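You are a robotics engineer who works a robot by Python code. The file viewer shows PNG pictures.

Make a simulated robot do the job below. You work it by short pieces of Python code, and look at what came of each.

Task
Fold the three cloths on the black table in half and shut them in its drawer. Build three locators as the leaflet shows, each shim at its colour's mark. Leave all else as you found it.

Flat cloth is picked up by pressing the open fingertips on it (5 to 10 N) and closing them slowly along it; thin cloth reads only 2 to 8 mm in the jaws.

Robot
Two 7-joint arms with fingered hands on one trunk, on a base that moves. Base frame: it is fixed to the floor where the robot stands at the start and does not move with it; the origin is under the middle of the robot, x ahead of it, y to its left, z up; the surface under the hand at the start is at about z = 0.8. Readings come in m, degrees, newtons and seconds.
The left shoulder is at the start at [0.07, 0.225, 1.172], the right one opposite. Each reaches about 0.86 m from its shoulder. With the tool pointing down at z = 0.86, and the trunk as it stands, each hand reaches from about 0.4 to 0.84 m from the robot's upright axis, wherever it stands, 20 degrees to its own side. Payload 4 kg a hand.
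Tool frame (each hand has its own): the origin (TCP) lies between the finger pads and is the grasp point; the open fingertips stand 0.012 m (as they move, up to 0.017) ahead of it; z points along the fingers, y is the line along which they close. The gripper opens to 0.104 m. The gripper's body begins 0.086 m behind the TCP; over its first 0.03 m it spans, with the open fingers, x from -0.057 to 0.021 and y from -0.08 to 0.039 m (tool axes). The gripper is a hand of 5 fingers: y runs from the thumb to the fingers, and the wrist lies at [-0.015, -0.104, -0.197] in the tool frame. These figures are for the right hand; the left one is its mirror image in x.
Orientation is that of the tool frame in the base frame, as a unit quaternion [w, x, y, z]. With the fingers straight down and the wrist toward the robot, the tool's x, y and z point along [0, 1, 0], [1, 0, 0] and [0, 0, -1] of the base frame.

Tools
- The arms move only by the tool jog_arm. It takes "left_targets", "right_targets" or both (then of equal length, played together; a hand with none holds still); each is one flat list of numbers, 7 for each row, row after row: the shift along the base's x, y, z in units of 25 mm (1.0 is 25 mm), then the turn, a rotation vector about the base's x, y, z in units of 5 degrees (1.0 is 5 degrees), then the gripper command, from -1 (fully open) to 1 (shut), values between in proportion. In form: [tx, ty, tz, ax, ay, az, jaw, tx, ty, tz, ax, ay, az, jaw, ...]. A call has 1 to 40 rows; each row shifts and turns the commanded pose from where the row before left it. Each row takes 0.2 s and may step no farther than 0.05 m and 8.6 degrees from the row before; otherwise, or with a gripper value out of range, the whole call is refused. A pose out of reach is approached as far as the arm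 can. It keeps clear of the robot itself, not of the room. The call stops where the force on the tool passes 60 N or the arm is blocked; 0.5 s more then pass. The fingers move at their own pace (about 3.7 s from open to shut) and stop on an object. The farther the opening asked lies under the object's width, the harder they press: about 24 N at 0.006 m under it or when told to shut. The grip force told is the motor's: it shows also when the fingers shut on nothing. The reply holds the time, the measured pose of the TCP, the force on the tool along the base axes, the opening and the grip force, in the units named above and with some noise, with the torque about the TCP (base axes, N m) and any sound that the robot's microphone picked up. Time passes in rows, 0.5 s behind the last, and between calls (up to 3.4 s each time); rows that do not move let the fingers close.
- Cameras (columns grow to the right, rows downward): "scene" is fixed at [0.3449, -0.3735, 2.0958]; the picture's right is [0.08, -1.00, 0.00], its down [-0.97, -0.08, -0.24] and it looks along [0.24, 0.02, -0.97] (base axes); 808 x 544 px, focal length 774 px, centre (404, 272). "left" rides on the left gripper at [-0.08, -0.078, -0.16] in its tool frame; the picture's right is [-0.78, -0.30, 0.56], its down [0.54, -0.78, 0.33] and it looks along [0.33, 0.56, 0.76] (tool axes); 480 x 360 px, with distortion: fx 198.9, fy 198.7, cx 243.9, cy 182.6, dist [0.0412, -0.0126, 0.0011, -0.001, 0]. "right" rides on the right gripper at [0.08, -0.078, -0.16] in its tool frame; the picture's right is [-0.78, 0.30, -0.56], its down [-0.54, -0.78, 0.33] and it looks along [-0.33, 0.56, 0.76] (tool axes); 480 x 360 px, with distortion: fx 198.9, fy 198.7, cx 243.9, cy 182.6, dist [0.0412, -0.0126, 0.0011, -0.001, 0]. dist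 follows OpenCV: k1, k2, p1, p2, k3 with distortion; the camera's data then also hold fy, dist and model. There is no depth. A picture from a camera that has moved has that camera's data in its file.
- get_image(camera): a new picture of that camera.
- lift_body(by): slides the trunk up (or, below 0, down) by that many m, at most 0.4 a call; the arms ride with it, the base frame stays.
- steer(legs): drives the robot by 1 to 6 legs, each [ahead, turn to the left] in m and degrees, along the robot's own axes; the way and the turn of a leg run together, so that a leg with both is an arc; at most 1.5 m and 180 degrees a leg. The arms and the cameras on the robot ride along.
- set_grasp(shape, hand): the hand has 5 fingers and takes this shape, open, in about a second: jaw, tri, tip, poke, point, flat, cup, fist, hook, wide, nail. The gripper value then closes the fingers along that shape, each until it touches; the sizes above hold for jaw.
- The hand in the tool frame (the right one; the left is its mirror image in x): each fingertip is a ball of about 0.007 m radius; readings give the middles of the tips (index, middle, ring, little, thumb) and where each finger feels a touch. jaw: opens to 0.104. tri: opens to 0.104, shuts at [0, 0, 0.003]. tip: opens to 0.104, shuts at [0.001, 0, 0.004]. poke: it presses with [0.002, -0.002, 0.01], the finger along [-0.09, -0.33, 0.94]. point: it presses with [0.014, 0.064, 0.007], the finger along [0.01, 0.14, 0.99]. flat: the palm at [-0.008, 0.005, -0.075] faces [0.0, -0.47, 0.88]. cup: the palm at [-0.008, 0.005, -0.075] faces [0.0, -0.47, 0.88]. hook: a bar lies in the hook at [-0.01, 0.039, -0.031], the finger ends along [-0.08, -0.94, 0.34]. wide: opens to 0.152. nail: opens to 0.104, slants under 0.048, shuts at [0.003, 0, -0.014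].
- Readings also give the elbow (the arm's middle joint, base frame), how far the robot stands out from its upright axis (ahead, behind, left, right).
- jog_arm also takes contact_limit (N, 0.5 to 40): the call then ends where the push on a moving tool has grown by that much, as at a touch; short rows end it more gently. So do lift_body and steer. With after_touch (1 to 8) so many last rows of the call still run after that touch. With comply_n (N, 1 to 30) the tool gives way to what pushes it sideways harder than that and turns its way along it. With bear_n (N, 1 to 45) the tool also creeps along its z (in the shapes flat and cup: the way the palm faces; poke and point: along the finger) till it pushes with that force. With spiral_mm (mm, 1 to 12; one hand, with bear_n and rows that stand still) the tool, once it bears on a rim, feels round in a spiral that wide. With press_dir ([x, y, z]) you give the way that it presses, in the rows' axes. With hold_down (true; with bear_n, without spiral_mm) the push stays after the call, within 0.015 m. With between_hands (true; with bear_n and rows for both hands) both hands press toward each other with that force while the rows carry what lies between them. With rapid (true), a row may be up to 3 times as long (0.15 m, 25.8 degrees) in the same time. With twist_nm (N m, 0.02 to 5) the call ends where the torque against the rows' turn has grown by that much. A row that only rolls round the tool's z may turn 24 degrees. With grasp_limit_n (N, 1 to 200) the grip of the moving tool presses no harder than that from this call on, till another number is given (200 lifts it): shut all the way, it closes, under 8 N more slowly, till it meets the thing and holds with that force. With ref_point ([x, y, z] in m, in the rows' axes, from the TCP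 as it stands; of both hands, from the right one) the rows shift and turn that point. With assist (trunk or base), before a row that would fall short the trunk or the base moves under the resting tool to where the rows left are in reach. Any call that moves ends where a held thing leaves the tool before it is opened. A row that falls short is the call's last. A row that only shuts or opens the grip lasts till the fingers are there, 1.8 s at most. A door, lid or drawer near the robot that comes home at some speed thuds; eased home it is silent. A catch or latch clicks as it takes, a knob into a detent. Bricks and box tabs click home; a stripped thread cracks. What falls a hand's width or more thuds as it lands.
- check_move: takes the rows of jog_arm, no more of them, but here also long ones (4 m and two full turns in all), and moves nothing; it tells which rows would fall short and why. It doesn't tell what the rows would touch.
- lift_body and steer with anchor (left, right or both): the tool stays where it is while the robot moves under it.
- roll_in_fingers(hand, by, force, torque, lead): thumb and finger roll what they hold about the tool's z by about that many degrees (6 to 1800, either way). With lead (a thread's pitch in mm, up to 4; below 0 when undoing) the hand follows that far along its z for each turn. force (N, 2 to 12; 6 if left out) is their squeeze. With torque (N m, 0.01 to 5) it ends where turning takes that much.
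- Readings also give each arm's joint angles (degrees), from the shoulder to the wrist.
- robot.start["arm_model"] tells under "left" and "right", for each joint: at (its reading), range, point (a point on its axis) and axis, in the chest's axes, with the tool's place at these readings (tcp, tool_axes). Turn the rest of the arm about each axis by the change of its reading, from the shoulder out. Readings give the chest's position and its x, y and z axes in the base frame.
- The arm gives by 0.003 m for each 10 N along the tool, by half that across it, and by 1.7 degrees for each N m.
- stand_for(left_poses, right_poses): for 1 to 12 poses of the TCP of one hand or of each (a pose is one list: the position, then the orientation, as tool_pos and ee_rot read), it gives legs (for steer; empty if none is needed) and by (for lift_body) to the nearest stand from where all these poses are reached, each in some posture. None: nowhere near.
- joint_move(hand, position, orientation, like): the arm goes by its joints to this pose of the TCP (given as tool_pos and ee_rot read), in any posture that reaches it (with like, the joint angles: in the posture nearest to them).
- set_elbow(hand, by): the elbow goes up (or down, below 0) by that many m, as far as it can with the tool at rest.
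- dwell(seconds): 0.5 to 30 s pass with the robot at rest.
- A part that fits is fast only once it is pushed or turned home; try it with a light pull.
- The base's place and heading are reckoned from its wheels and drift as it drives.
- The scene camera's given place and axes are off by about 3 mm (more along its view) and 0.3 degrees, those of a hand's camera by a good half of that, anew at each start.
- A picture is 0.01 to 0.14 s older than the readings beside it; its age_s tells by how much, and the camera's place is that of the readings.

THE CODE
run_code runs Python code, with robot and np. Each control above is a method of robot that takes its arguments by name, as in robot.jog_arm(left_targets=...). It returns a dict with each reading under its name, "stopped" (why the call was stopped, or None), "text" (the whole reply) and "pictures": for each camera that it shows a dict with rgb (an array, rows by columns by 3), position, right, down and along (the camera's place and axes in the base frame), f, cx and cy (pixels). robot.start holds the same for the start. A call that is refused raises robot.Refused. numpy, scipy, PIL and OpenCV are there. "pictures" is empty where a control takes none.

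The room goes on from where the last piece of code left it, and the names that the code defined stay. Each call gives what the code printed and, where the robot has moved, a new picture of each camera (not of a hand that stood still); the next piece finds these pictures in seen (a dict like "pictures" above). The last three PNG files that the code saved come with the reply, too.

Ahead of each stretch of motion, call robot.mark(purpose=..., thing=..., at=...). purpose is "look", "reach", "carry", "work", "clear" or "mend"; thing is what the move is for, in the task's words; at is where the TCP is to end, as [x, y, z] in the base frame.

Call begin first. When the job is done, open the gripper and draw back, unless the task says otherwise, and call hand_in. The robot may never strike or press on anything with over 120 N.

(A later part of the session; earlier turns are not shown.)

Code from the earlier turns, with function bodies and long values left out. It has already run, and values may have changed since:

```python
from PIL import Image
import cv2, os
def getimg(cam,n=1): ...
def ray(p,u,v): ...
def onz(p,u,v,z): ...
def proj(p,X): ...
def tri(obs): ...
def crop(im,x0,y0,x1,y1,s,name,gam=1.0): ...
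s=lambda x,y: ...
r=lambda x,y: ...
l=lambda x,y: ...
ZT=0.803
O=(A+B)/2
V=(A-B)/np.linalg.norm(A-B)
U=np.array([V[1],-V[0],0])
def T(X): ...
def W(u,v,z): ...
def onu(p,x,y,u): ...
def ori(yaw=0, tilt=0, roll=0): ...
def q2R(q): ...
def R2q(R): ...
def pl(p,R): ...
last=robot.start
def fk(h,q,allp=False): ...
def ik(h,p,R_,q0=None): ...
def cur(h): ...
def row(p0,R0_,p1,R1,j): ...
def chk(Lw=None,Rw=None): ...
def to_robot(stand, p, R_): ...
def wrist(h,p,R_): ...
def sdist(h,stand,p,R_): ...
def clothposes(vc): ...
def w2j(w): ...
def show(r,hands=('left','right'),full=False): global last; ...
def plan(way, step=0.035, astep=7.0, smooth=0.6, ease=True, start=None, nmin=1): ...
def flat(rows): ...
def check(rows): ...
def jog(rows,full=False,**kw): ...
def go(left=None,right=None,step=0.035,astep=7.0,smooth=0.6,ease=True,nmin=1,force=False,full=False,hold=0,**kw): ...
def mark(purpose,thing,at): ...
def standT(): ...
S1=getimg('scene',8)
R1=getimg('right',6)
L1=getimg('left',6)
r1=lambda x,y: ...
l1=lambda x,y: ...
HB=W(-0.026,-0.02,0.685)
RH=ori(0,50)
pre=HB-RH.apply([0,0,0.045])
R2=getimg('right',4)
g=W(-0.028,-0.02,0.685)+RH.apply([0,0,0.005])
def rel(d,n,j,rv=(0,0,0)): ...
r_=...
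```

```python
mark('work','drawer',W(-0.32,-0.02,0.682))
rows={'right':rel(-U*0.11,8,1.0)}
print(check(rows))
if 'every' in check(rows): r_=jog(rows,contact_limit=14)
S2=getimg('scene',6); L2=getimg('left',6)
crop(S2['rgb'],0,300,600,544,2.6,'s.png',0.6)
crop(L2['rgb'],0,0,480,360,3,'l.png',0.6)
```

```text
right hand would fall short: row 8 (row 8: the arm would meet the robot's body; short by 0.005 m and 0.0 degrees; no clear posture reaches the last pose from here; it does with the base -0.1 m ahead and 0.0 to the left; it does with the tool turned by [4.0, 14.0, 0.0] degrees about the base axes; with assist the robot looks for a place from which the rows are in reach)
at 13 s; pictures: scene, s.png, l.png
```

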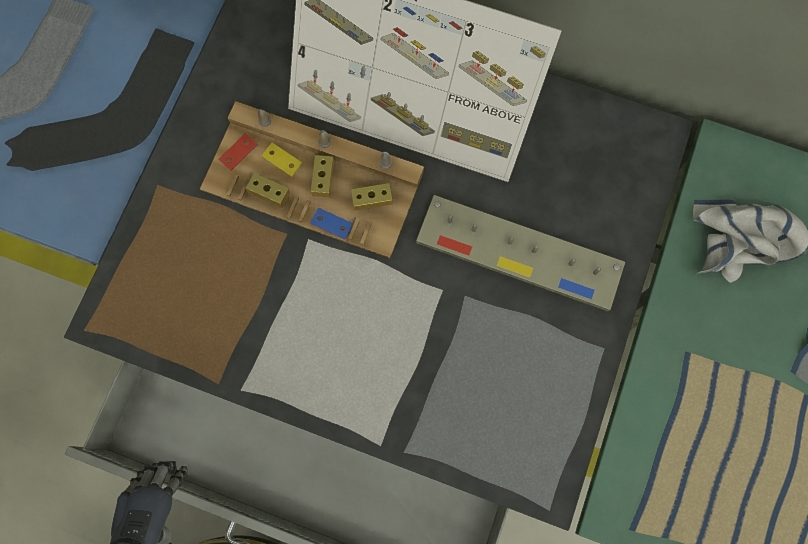

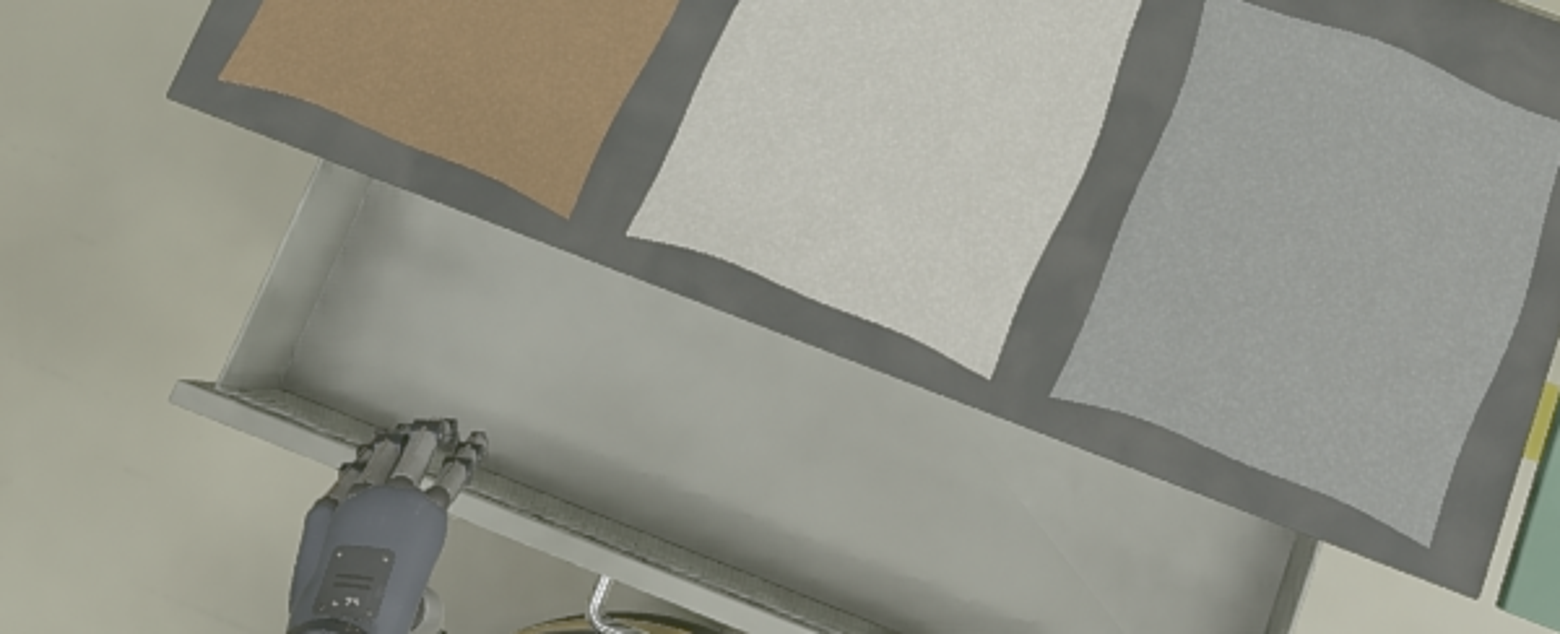

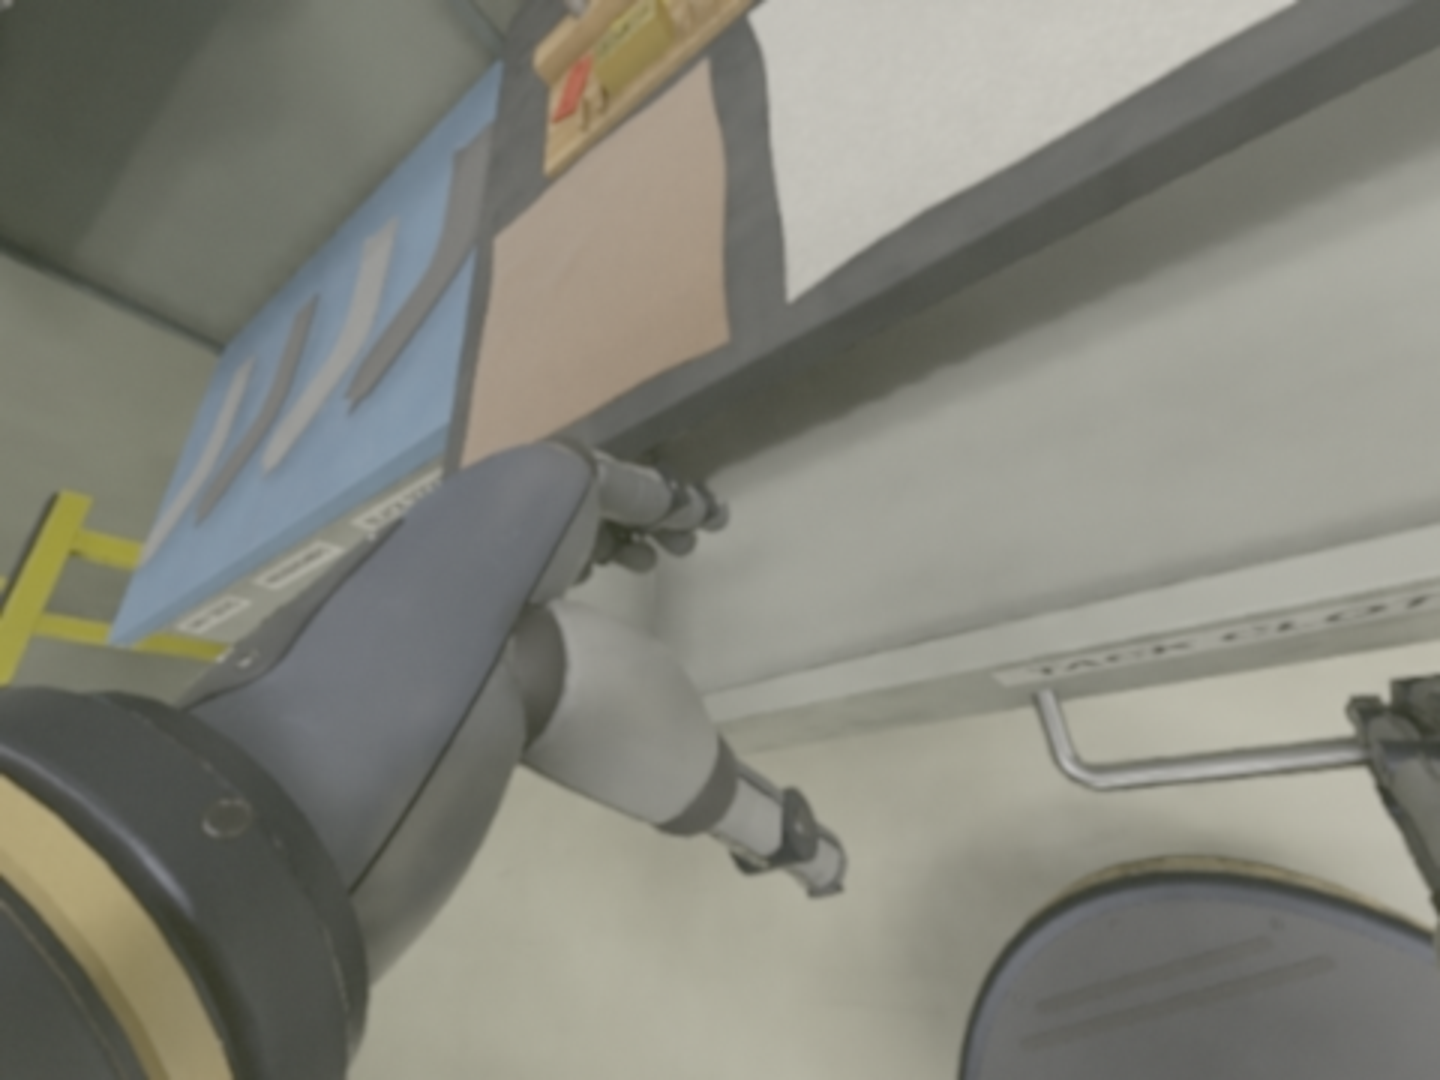

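```python
f=lambda x,y:(x/2.6,300+y/2.6)
for k,(x,y),z in [('front top L',(168,402),0.77),('front top L in',(180,380),0.77),('wall L top',(218,386),0.755),('wall L top2',(322,160),0.755),('floor L',(285,387),0.655),('floor L2',(370,182),0.655),('wall R top',(1318,543),0.755),('floor R',(1295,540),0.655),('floor front',(700,555),0.655)]:
    print(k,T(onz(S2,*f(x,y),z)))
print(T(tri([(L2,1100/3,612/3),(L2,1100/3,612/3)][:1]+[(S2,*f(560,520))])[0]))
rows={'right':rel(-U*0.10,8,1.0,rv=V*8)}
c=check(rows); print(c)
if 'every' in c: r_=jog(rows,contact_limit=14)
```

```text
front top L [-0.1778  0.3722  0.77  ]
front top L in [-0.1627  0.3711  0.77  ]
wall L top [-0.1595  0.3523  0.755 ]
wall L top2 [-0.0025  0.3518  0.755 ]
floor L [-0.1563  0.3465  0.655 ]
floor L2 [-0.0056  0.3513  0.655 ]
wall R top [-0.0039 -0.3492  0.755 ]
floor R [-0.0084 -0.3477  0.655 ]
floor front [-0.1593  0.0314  0.655 ]
[-0.1631  0.075   0.8138]
every row is in reach
t 17.3 stopped: None
  right T [-0.3111 -0.0215  0.679 ] F [16.3, -3.7, 0.8] M [-0.22, 0.7, -0.02] w 0.0021 grip 23.6 q [-49.3, 14.4, -36.0, 100.4, -120.0, -62.3, 124.4]
  | right_touch: [[0.0015, 0.0093, -0.0019], [-0.0115, 0.007, 0.0003], [-0.0264, 0.0088, -0.002], [-0.0427, 0.008, -0.0066], [0.0017, -0.0025, -0.0024]]
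  | right joints allow a turn about the tool's z of: [10.0, -130.0]
at 17 s; pictures: scene, right
```

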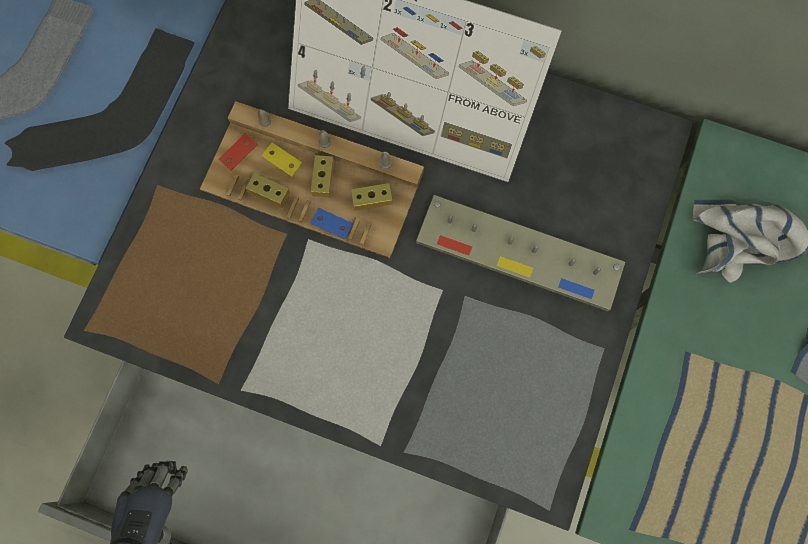

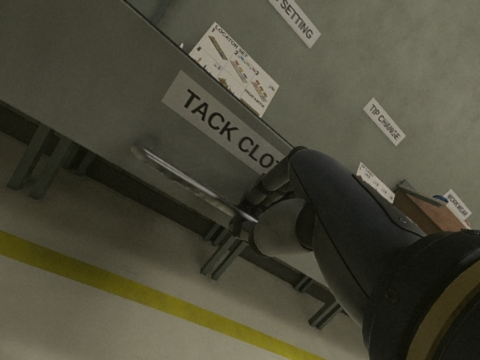

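```python
def ortho(p,u0,u1,v0,v1,z,res=0.001):
    us=np.arange(u1,u0,-res); vs=np.arange(v1,v0,-res)
    UU,VV=np.meshgrid(us,vs,indexing='ij')
    X=O+UU.reshape(-1,1)*U+VV.reshape(-1,1)*V+np.array([0,0,z])
    px=proj(p,X).reshape(len(us),len(vs),2).astype(np.float32)
    off=0.5
    img=cv2.remap(np.asarray(p['rgb'],dtype=np.float32),px[...,0]-off,px[...,1]-off,cv2.INTER_CUBIC)
    behind=((X-p['position'])@p['along']).reshape(len(us),len(vs))<0.01
    img[behind]=0
    return img
def grid(img,u0,u1,v0,v1,res,step=0.05,gam=0.7,marks=()):
    a=(255*(np.clip(img,0,255)/255)**gam).astype(np.uint8).copy(); b=a.copy()
    for u in np.arange(np.ceil(u0/step)*step,u1,step):
        y=int(round((u1-u)/res)); cv2.line(b,(0,y),(a.shape[1],y),(0,255,255),1); cv2.putText(a,'%.3f'%u,(2,y-2),0,0.4,(255,255,0),1); cv2.putText(b,'%.3f'%u,(2,y-2),0,0.4,(255,255,0),1)
    for v in np.arange(np.ceil(v0/step)*step,v1,step):
        x=int(round((v1-v)/res)); cv2.line(b,(x,0),(x,a.shape[0]),(0,255,255),1); cv2.putText(a,'%.3f'%v,(x+2,12),0,0.4,(255,255,0),1); cv2.putText(b,'%.3f'%v,(x+2,12),0,0.4,(255,255,0),1)
    a=cv2.addWeighted(a,0.7,b,0.3,0)
    for u,v in marks: cv2.drawMarker(a,(int(round((v1-v)/res)),int(round((u1-u)/res))),(255,0,255),cv2.MARKER_CROSS,9,1)
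    return a
def oview(p,u0,u1,v0,v1,z,res,name,step=0.05,gam=0.7,marks=()):
    a=grid(ortho(p,u0,u1,v0,v1,z,res),u0,u1,v0,v1,res,step,gam,marks)
    if name: Image.fromarray(a).save(name)
    return a
S3=getimg('scene',6)
oview(S3,-0.3,0.55,-0.46,0.46,ZT,0.0006,'o.png')
img=ortho(S1,0.005,0.315,-0.44,0.44,ZT,0.001); m=img.max(2)>80
from scipy import ndimage as ni
lab,n=ni.label(ni.binary_opening(m,iterations=2))
for i in range(1,n+1):
    ys,xs=np.where(lab==i)
    if len(ys)<20000: continue
    uu=0.315-ys*0.001; vv=0.44-xs*0.001
    band=abs(uu-0.16)<0.01
    print('centre',uu.mean(),vv.mean(),'sides at mid',vv[band].min(),vv[band].max())
    for vq in (vv.mean()+0.1,vv.mean(),vv.mean()-0.1):
        b=abs(vv-vq)<0.003; print('   v',round(vq,3),uu[b].min(),uu[b].max())
```

```text
centre 0.1643607885963904 -0.0005972381882975169 sides at mid -0.12900000000000006 0.124
   v 0.099 0.026000000000000023 0.303
   v -0.001 0.025000000000000022 0.309
   v -0.101 0.020000000000000018 0.298
centre 0.16452006732638788 0.2873813662613541 sides at mid 0.15899999999999997 0.412
   v 0.387 0.02699999999999997 0.302
   v 0.287 0.026000000000000023 0.308
   v 0.187 0.02100000000000002 0.298
centre 0.16791831749530814 -0.28966166701420953 sides at mid -0.418 -0.16399999999999998
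   v -0.19 0.02699999999999997 0.302
   v -0.29 0.05399999999999999 0.308
   v -0.39 0.020000000000000018 0.298
at 17 s; pictures: o.png
```

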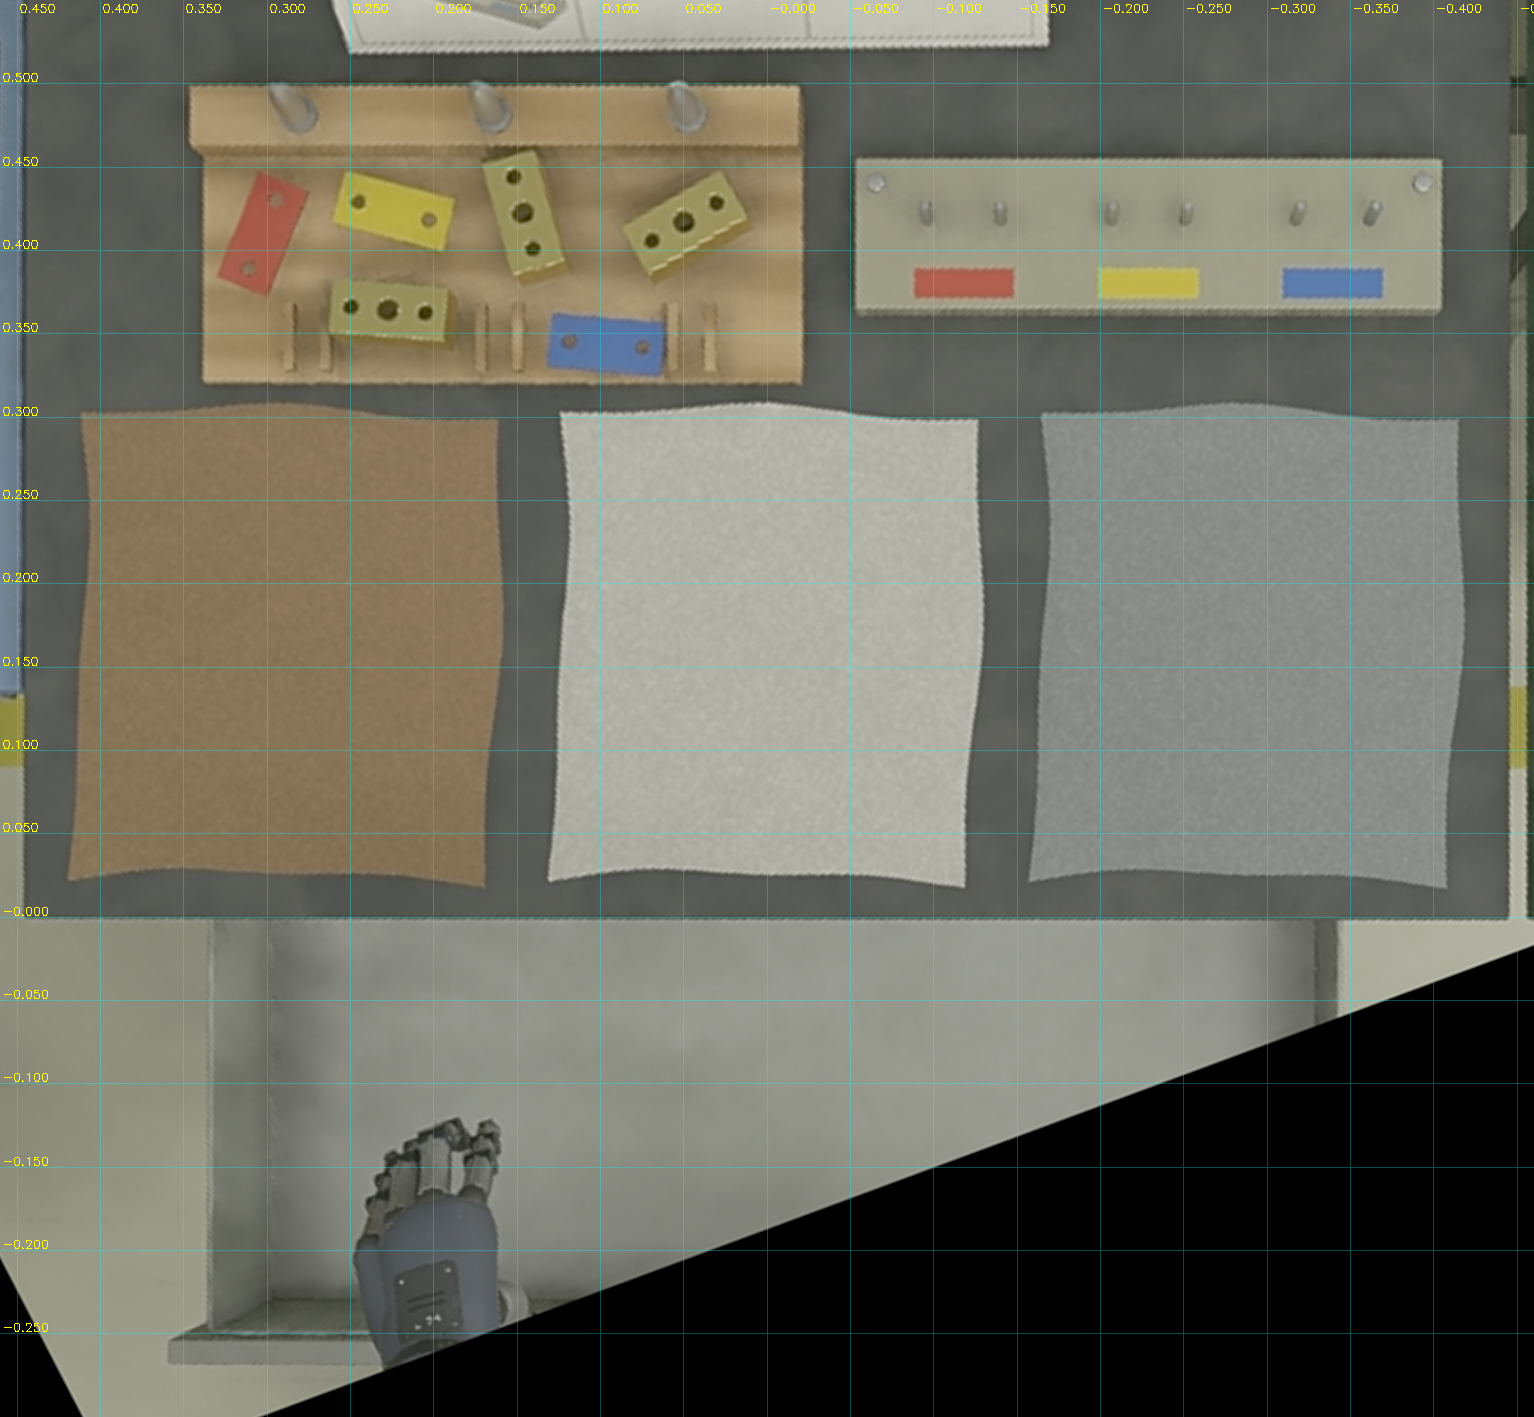

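```python
def HO(h,y=8,tilt=0): return ori(-y if h=='left' else y,tilt)
PICK={'brown':{'left':(0.165,0.388),'right':(0.160,0.192)},'white':{'left':(0.165,0.100),'right':(0.160,-0.096)},'grey':{'left':(0.165,-0.188),'right':(0.160,-0.384)}}
p0,R0_=cur('right')
fw=np.array([0.05,0,0])
pl_=W(*PICK['brown']['left'],0.86)-fw; pr_=W(*PICK['brown']['right'],0.86)-fw
mark('clear','drawer handle',W(-0.325,-0.04,0.80))
r_=jog({'right':[list(U*0.004/0.025)+[0,0,0,w2j(0.036)],[0]*6+[w2j(0.036)],[0]*6+[w2j(0.036)]]})
way={'right':[(W(-0.326,-0.025,0.705),ori(0,40),0.04),(W(-0.322,-0.04,0.80),ori(2,24),0.05),(W(-0.22,-0.01,0.85),ori(4,14),0.06),(W(-0.02,0.10,0.88),ori(8,4),0.07),(pr_,HO('right'),0.07)],
     'left':[(W(-0.17,0.17,0.865),ori(14),0.1),(W(-0.13,0.24,0.875),ori(8),0.09),(W(-0.07,0.30,0.88),ori(2),0.08),(W(0.04,0.36,0.88),ori(-6),0.07),(pl_,HO('left'),0.07)]}
rows=plan(way); print(len(rows['left']),check(rows))
```

```text
t 18.3 stopped: None
  right T [-0.3156 -0.0208  0.6812] F [2.1, -0.2, 0.2] M [0.15, 0.37, -0.18] w 0.0299 grip 0.0 q [-49.8, 14.2, -36.2, 101.0, -119.6, -62.4, 124.5]
  | left_mean force: [-1.23, -0.01, 0.32]
  | right_mean force: [4.7, -0.95, -1.02]
  | right joints allow a turn about the tool's z of: [10.0, -130.0]
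20 right hand would fall short: row 5, 6, 7, 8, 9, 10, 11, 12, 13, 14, 15 (row 5: the arm would meet the robot's body; short by 0.004 m and 0.0 degrees; another posture of the arm reaches the last pose; with assist the robot looks for a place from which the rows are in reach)
at 18 s; pictures: scene, right
```

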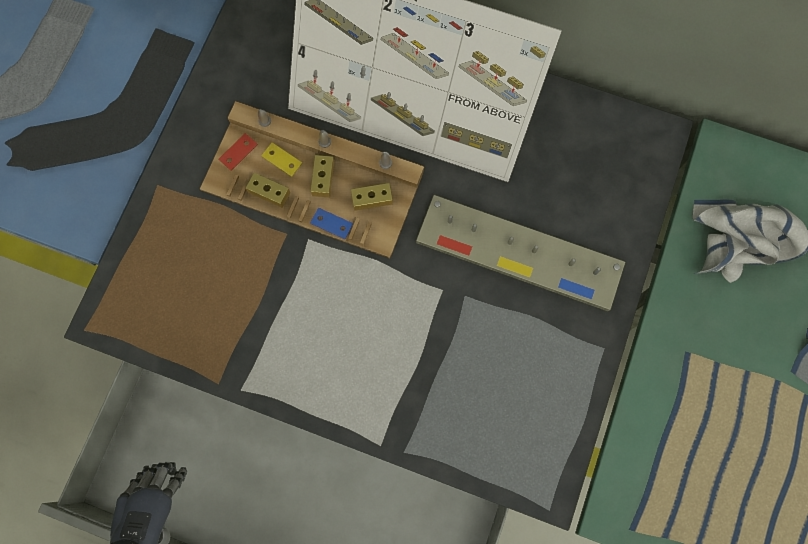

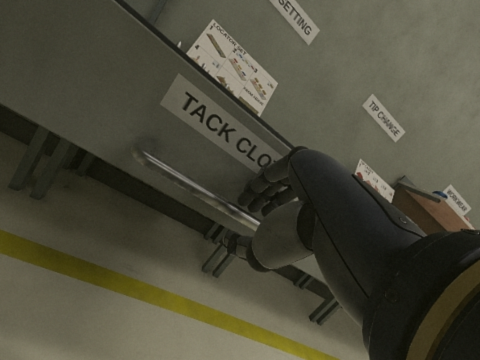

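```python
for dv,t1,t2,y2 in [(-0.08,30,25,10),(-0.07,36,36,12),(-0.10,30,20,15),(-0.06,40,40,20)]:
    way['right']=[(W(-0.326,-0.025,0.705),ori(2,40),0.04),(W(-0.324,dv,0.795),ori(y2,t1),0.05),(W(-0.22,dv*0.5,0.825),ori(y2,t2),0.06),(W(-0.04,0.08,0.88),ori(8,8),0.07),(pr_,HO('right'),0.07)]
    rows=plan(way); print(dv,len(rows['left']),check(rows))
```

```text
-0.08 21 right hand would fall short: row 7, 8, 9, 10, 11, 12, 13, 14, 15 (row 7: joint 4 at its end (1 is at the shoulder); short by 0.019 m and 1.0 degrees; another posture of the arm reaches the last pose; with assist the robot looks for a place from which the rows are in reach)
-0.07 20 right hand would fall short: row 9, 10, 11 (row 9: joint 4 at its end (1 is at the shoulder); short by 0.017 m and 2.0 degrees; another posture of the arm reaches the last pose; with assist the robot looks for a place from which the rows are in reach)
-0.1 21 right hand would fall short: row 7, 8, 9, 10, 11, 12, 13, 14, 15 (row 7: joint 4 at its end (1 is at the shoulder); short by 0.028 m and 2.0 degrees; another posture of the arm reaches the last pose; with assist the robot looks for a place from which the rows are in reach)
-0.06 20 right hand would fall short: row 10, 11 (row 10: joint 4 at its end (1 is at the shoulder); short by 0.033 m and 5.0 degrees; another posture of the arm reaches the last pose; with assist the robot looks for a place from which the rows are in reach)
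at 18 s; pictures: scene
```

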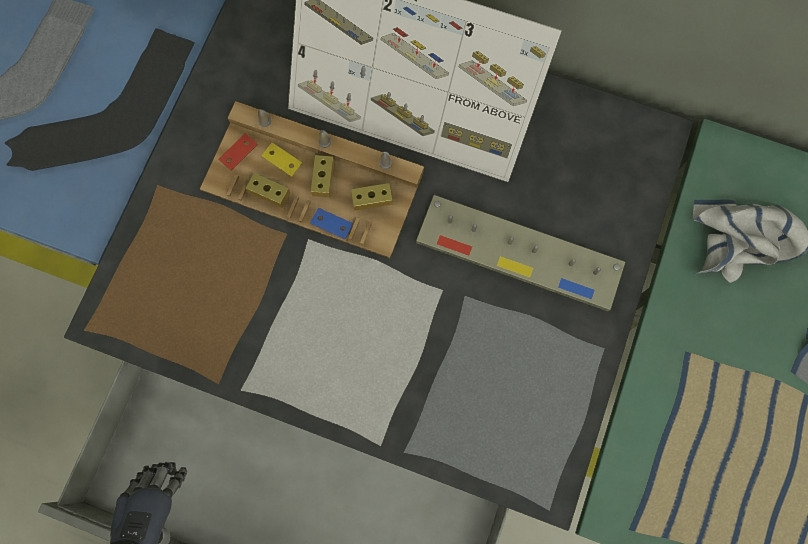

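```python
way['right']=[(W(-0.326,-0.025,0.705),ori(2,41),0.04),(W(-0.324,-0.055,0.805),ori(18,41),0.05),(W(-0.12,0.03,0.83),ori(14,38),0.06),(W(0.02,0.12,0.875),ori(9,14),0.07),(pr_,HO('right'),0.07)]
way['left']=[(W(-0.17,0.17,0.865),ori(14),0.1),(W(-0.13,0.24,0.875),ori(8),0.09),(W(-0.02,0.33,0.88),ori(-2),0.08),(W(0.07,0.37,0.875),ori(-6),0.07),(pl_,HO('left'),0.07)]
rows=plan(way); c=check(rows); print(len(rows['left']),c)
if 'every' in c:
    mark('reach','brown cloth',W(*PICK['brown']['right'],0.815))
    r_=jog(rows)
    if r_['stopped'] is None:
        r_=robot.steer(legs=[[0.05,0]]); show(r_); print(standT(),last['left_fingertips'],last['right_fingertips'])
```

```text
20 every row is in reach
t 22.8 stopped: None
  right T [0.1124 0.1796 0.8607] F [0.5, 2.2, 0.6] M [-0.3, 0.2, -0.11] w 0.0702 grip 0.0 q [47.9, 7.9, -41.3, 78.4, 9.9, -84.6, 44.3]
  left T [0.1174 0.3751 0.8602] F [-1.3, -1.3, 0.0] M [0.14, -0.15, 0.18] w 0.0692 grip 0.2 q [52.7, 9.1, -28.9, 60.8, 30.7, -69.0, -2.9]
  | left joints allow a turn about the tool's z of: [40.0, -90.0]
  | right joints allow a turn about the tool's z of: [80.0, -100.0]
t 24.3 stopped: None
  left T [0.1644 0.3886 0.861 ] F [-0.1, -0.2, -0.1] M [0.19, 0.0, -0.07] w 0.0692 grip 0.1 q [52.7, 9.1, -28.9, 60.8, 30.7, -69.1, -2.9]
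  right T [0.1603 0.193  0.8611] F [0.0, 0.2, -1.4] M [-0.1, 0.03, -0.04] w 0.0702 grip 0.0 q [47.9, 8.0, -41.3, 78.3, 9.8, -84.4, 44.3]
(np.float64(-0.4943), np.float64(0.0839), np.float64(15.52)) [[-0.0061, 0.0423, 0.0035], [0.0114, 0.0421, 0.0043], [0.0271, 0.0427, -0.0002], [0.0423, 0.0436, -0.0126], [-0.0001, -0.0431, 0.0025]] [[0.0056, 0.0416, 0.0032], [-0.0113, 0.042, 0.0036], [-0.0282, 0.0426, 0.0002], [-0.0409, 0.0414, -0.0115], [-0.0003, -0.0421, 0.0027]]
at 24 s; pictures: scene, right, left
```

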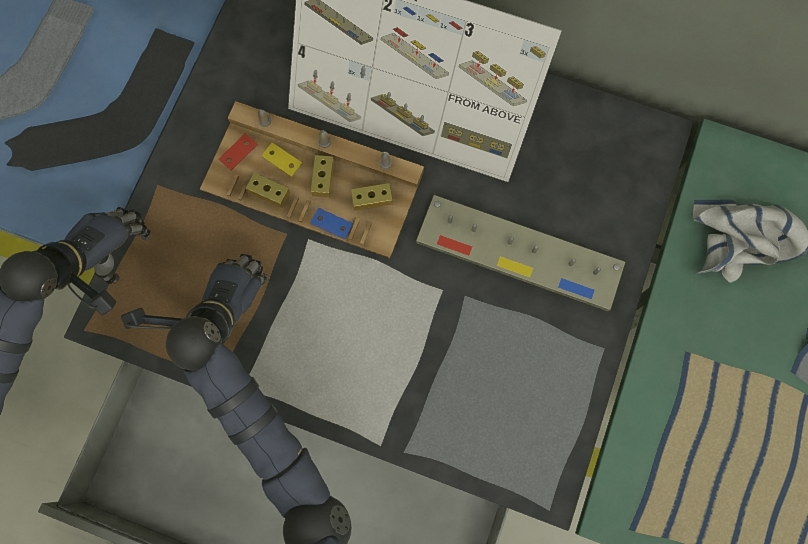

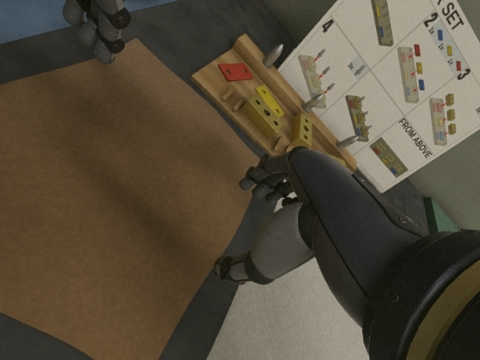

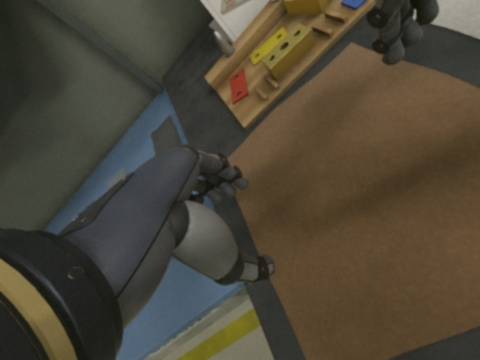

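```python
R3=getimg('right',6); L3=getimg('left',6)
mk=[PICK['brown']['left'],PICK['brown']['right']]
a=oview(R3,-0.03,0.55,0.0,0.48,ZT,0.0007,None,marks=mk,gam=0.6); b=oview(L3,-0.03,0.55,0.0,0.48,ZT,0.0007,None,marks=mk,gam=0.6)
Image.fromarray(np.hstack([b,a])).save('o.png')
crop(R3['rgb'],180,0,480,210,5,'r.png',0.6)
```

```text
at 24 s; pictures: o.png, r.png
```

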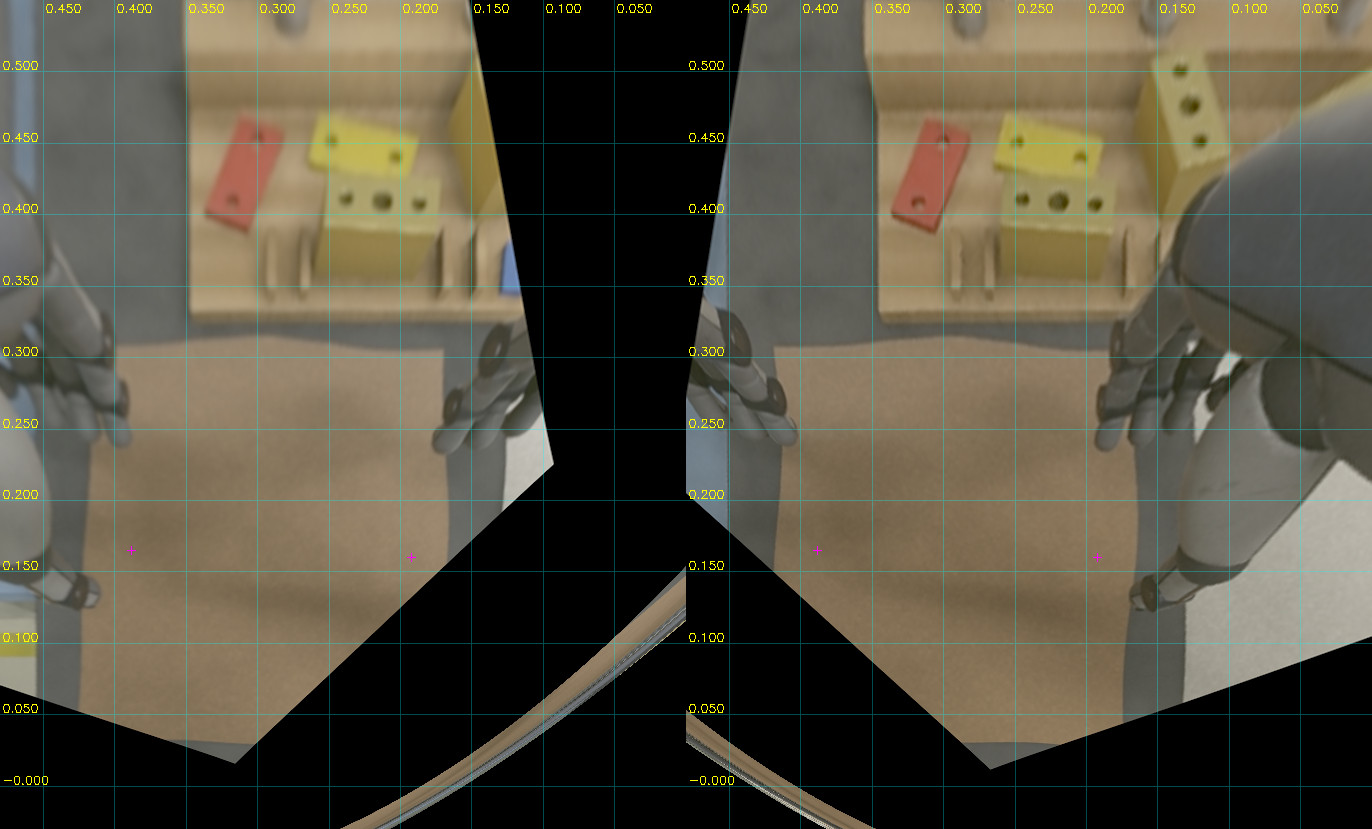

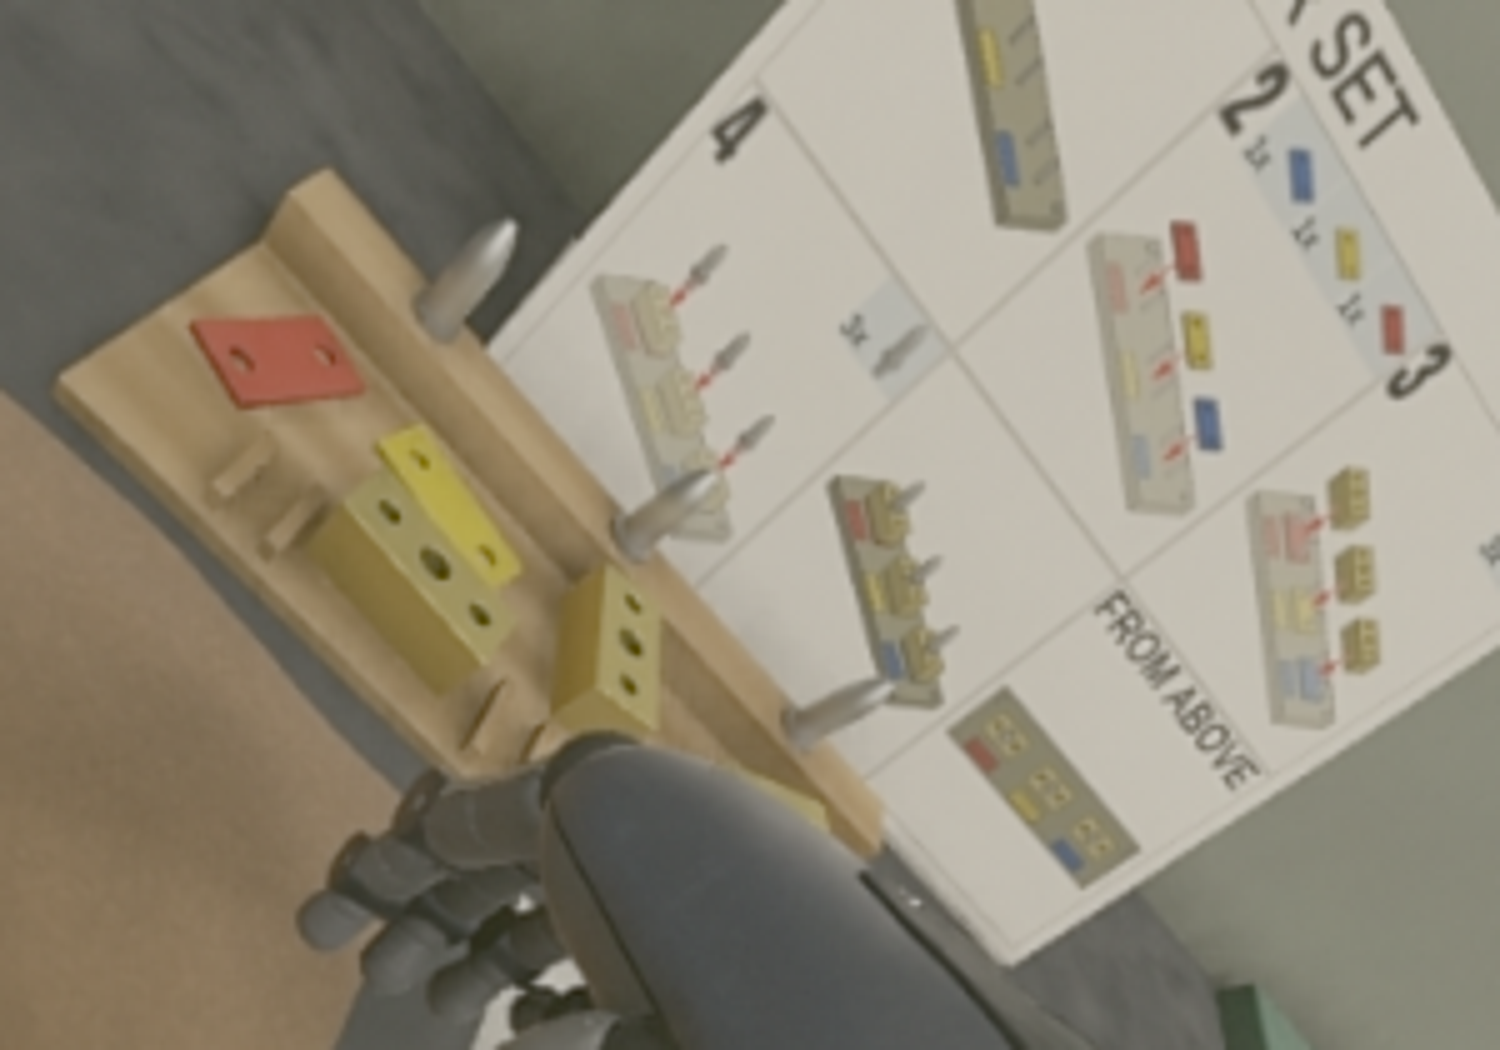

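```python
mark('reach','brown cloth',W(0.164,0.193,0.815))
r_=go(left=[(W(0.169,0.390,0.823),HO('left'))],right=[(W(0.164,0.193,0.823),HO('right'))],step=0.025)
j=w2j(0.07)
r_=jog({'left':[[0]*6+[j]]*5,'right':[[0]*6+[j]]*5},bear_n=7)
```

```text
t 25.6 stopped: None
  left T [0.1693 0.3898 0.8228] F [-0.7, 0.3, 0.4] M [0.03, -0.05, 0.07] w 0.0692 grip 0.0 q [51.6, 7.9, -29.2, 55.3, 30.5, -63.3, -5.1]
  right T [0.1644 0.1926 0.8221] F [-0.5, 0.6, 0.1] M [-0.24, 0.14, 0.18] w 0.0702 grip 0.0 q [45.7, 7.5, -42.0, 74.1, 8.1, -79.0, 45.1]
  | left joints allow a turn about the tool's z of: [40.0, -80.0]
  | right joints allow a turn about the tool's z of: [70.0, -100.0]
t 27.1 stopped: None
  left T [0.1696 0.3902 0.8116] F [-0.4, -0.1, 4.5] M [0.1, -0.21, 0.18] w 0.069 grip 0.1 q [51.0, 7.6, -29.2, 53.7, 30.4, -61.1, -5.8]
  right T [0.1646 0.1927 0.8119] F [-0.6, 0.1, 6.0] M [-0.18, 0.15, 0.07] w 0.0699 grip 0.0 q [45.0, 7.2, -42.1, 72.7, 7.5, -77.3, 45.3]
  | left_mean force: [-0.74, 0.05, 1.22]
  | right_mean force: [-0.08, 0.51, 1.73]
  | left joints allow a turn about the tool's z of: [30.0, -80.0]
  | right joints allow a turn about the tool's z of: [70.0, -100.0]
at 27 s; pictures: scene, right, left
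```

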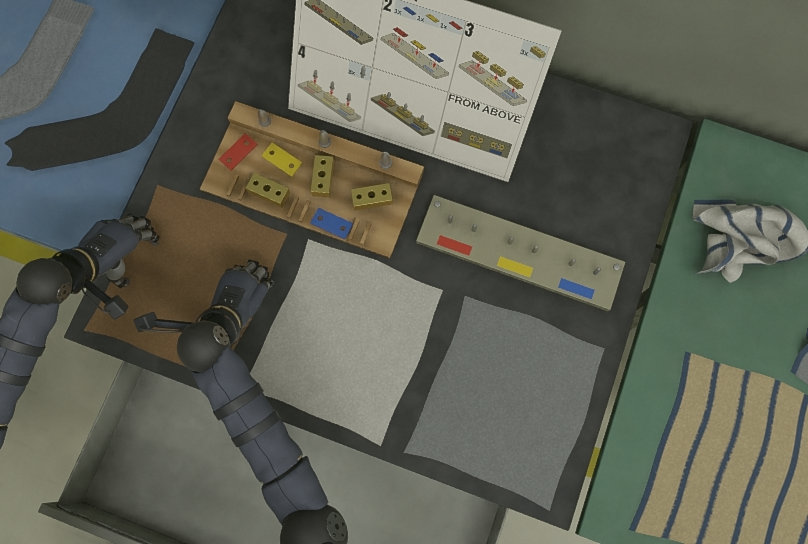

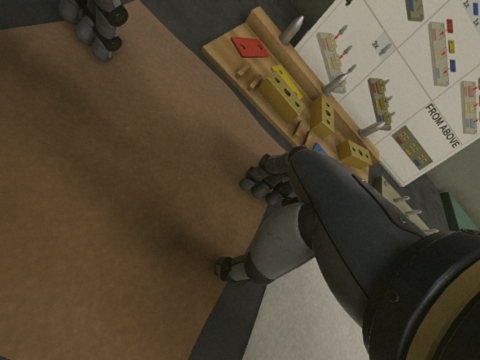

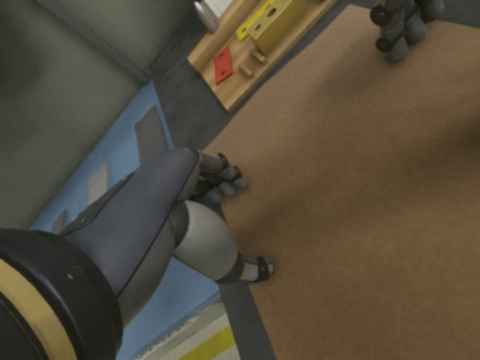

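```python
print(last['left_fingertips'],last['right_fingertips'])
def closerows(w0,n=13,pre=2,post=2): return [[0]*6+[w2j(w0)]]*pre+[[0]*6+[float(x)] for x in np.linspace(w2j(w0),1,n+1)[1:]]+[[0]*6+[1.0]]*post
mark('work','brown cloth',W(0.164,0.193,0.812))
rr=closerows(0.07)
r_=jog({'left':rr,'right':rr},bear_n=7)
print(last['left_fingertips'],last['right_fingertips'])
def both(name='h.png',n=3,gam=0.6):
    a=getimg('left',n); b=getimg('right',n)
    im=np.hstack([a['rgb'],b['rgb']]); crop(im,0,0,960,360,2,name,gam); return a,b
_=both()
```

```text
[[-0.0061, 0.0423, 0.0035], [0.0114, 0.0421, 0.0043], [0.0271, 0.0427, -0.0002], [0.0423, 0.0436, -0.0126], [-0.0001, -0.0431, 0.0025]] [[0.0056, 0.0416, 0.0032], [-0.0112, 0.0418, 0.0024], [-0.0282, 0.0426, 0.0002], [-0.0409, 0.0414, -0.0115], [-0.0012, -0.0428, 0.0031]]
t 33.6 stopped: stopped in row 15 (left hand): the held thing left the tool; the commanded pose is now the measured one
  left T [0.1722 0.3898 0.8124] F [0.3, -0.1, 3.0] M [-0.11, -0.25, -0.08] w 0.0005 grip 0.0 q [51.1, 7.5, -29.0, 53.5, 30.5, -60.6, -6.0]
  right T [0.1659 0.1941 0.8116] F [-1.5, -0.6, 2.6] M [0.18, -0.06, 0.18] w 0.011 grip 24.1 q [44.7, 7.3, -42.2, 73.1, 6.9, -76.6, 45.7]
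  | left_mean force: [0.97, -1.02, 6.54]
  | right_mean force: [1.6, 0.56, 6.59]
  | left joints allow a turn about the tool's z of: [30.0, -80.0]
  | right joints allow a turn about the tool's z of: [70.0, -100.0]
  | stopped in row 15 (left hand): the held thing left the tool; the commanded pose is now the measured one
[[-0.0058, 0.01, 0.0042], [0.0108, 0.0107, 0.0037], [0.0265, 0.0083, 0.0001], [0.0433, 0.0078, -0.012], [-0.0001, -0.0032, 0.0013]] [[0.0052, 0.0137, 0.0042], [-0.0111, 0.0135, 0.0032], [-0.0278, 0.0084, -0.0003], [-0.0413, 0.0105, -0.0122], [0.0011, 0.0006, -0.0013]]
at 34 s; pictures: scene, right, left, h.png
```

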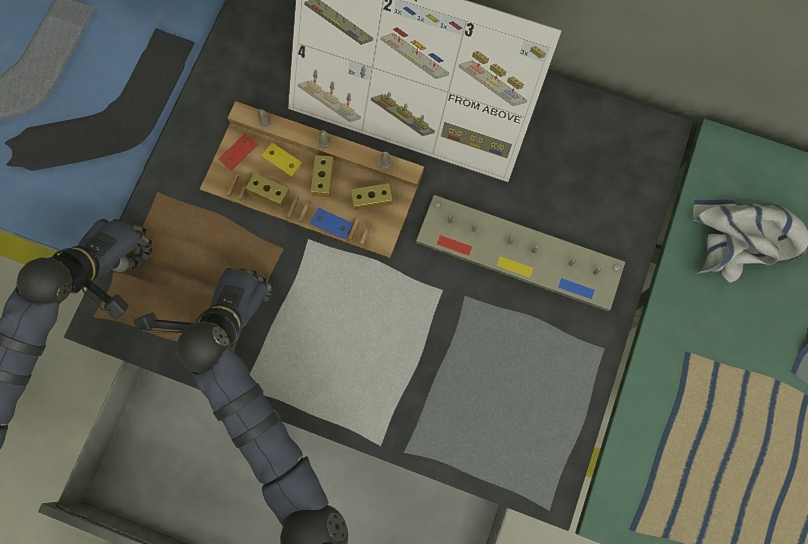

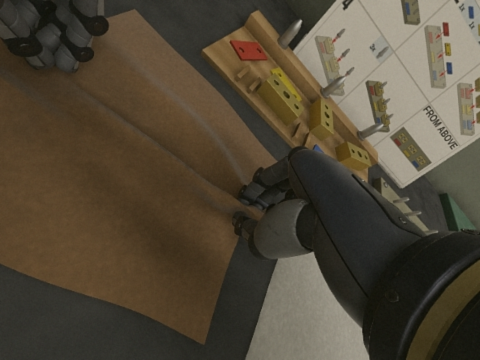

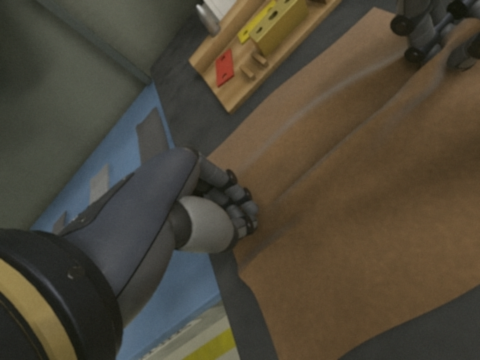

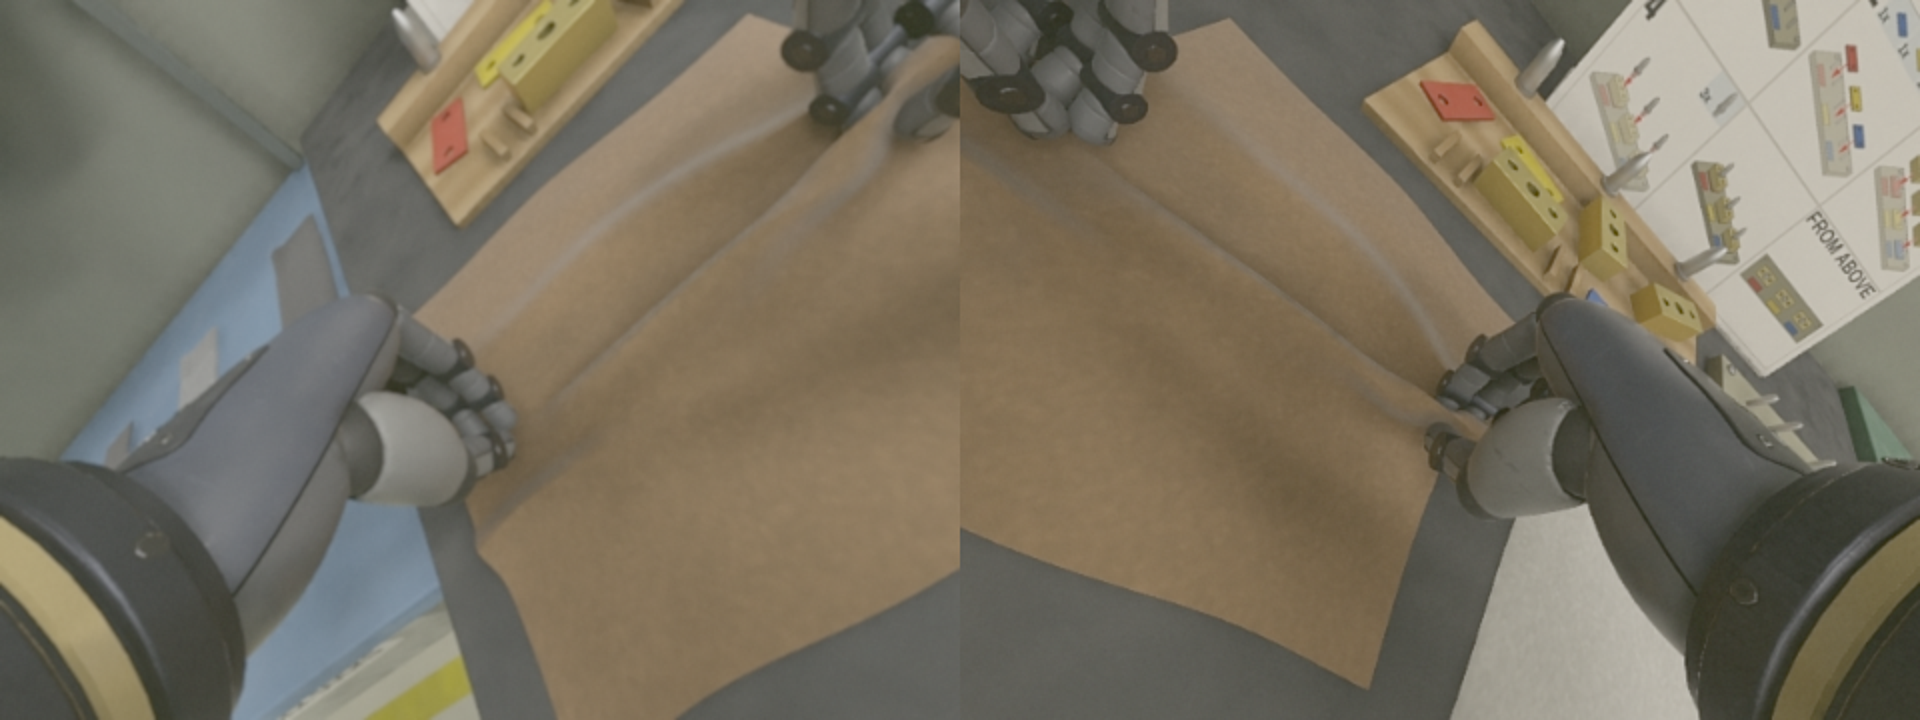

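```python
ZT=0.802
S4=getimg('scene',5); L4=getimg('left',5); R4=getimg('right',5)
a=oview(R4,-0.03,0.35,0.1,0.48,ZT,0.0007,None,gam=0.6); b=oview(L4,-0.03,0.35,0.1,0.48,ZT,0.0007,None,gam=0.6); c=oview(S4,-0.03,0.35,0.1,0.48,ZT,0.0007,None,gam=0.6)
Image.fromarray(np.hstack([b,a,c])).save('o.png')
print(r_['text'])
```

```text
time: 33.6
left_tool_pos: [0.6517, 0.1143, 0.8124]
left_ee_rot: [0.006, 0.836, 0.548, 0.006]
left_contact_force: [0.3, -0.1, 3.0]
left_mean force: [0.97, -1.02, 6.54]
left_ft_torque: [-0.11, -0.25, -0.08]
left_gripper_width: 0.0005
left_finger_force: 0.0
left_shape: jaw
left_fingertips: [[-0.0058, 0.01, 0.0042], [0.0108, 0.0107, 0.0037], [0.0265, 0.0083, 0.0001], [0.0433, 0.0078, -0.012], [-0.0001, -0.0032, 0.0013]]
left_joint angles: [51.1, 7.5, -29.0, 53.5, 30.5, -60.6, -6.0]
left_elbow: [0.263, 0.259, 0.98]
right_tool_pos: [0.5929, -0.0725, 0.8116]
right_ee_rot: [0.005, 0.752, 0.659, 0.006]
right_contact_force: [-1.5, -0.6, 2.6]
right_mean force: [1.6, 0.56, 6.59]
right_ft_torque: [0.18, -0.06, 0.18]
right_gripper_width: 0.011
right_finger_force: 24.1
right_shape: jaw
right_fingertips: [[0.0052, 0.0137, 0.0042], [-0.0111, 0.0135, 0.0032], [-0.0278, 0.0084, -0.0003], [-0.0413, 0.0105, -0.0122], [0.0011, 0.0006, -0.0013]]
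right_joint angles: [44.7, 7.3, -42.2, 73.1, 6.9, -76.6, 45.7]
right_elbow: [0.238, -0.253, 0.95]
left joints allow a turn about the tool's z of: [30.0, -80.0]
right joints allow a turn about the tool's z of: [70.0, -100.0]
trunk travel left (down, up): [-0.668, 0.272]
robot x, y, heading: [-0.0728, -0.0008, -0.1]
stands out: [0.78, 0.27, 0.33, 0.33]
chest position: [-0.0748, -0.0001, 1.1729]
chest axes: [[1.0, -0.0004, 0.0005], [0.0004, 1.0, 0.0002], [-0.0005, -0.0002, 1.0]]
stopped in row 15 (left hand): the held thing left the tool; the commanded pose is now the measured one
at 34 s; pictures: o.png
```

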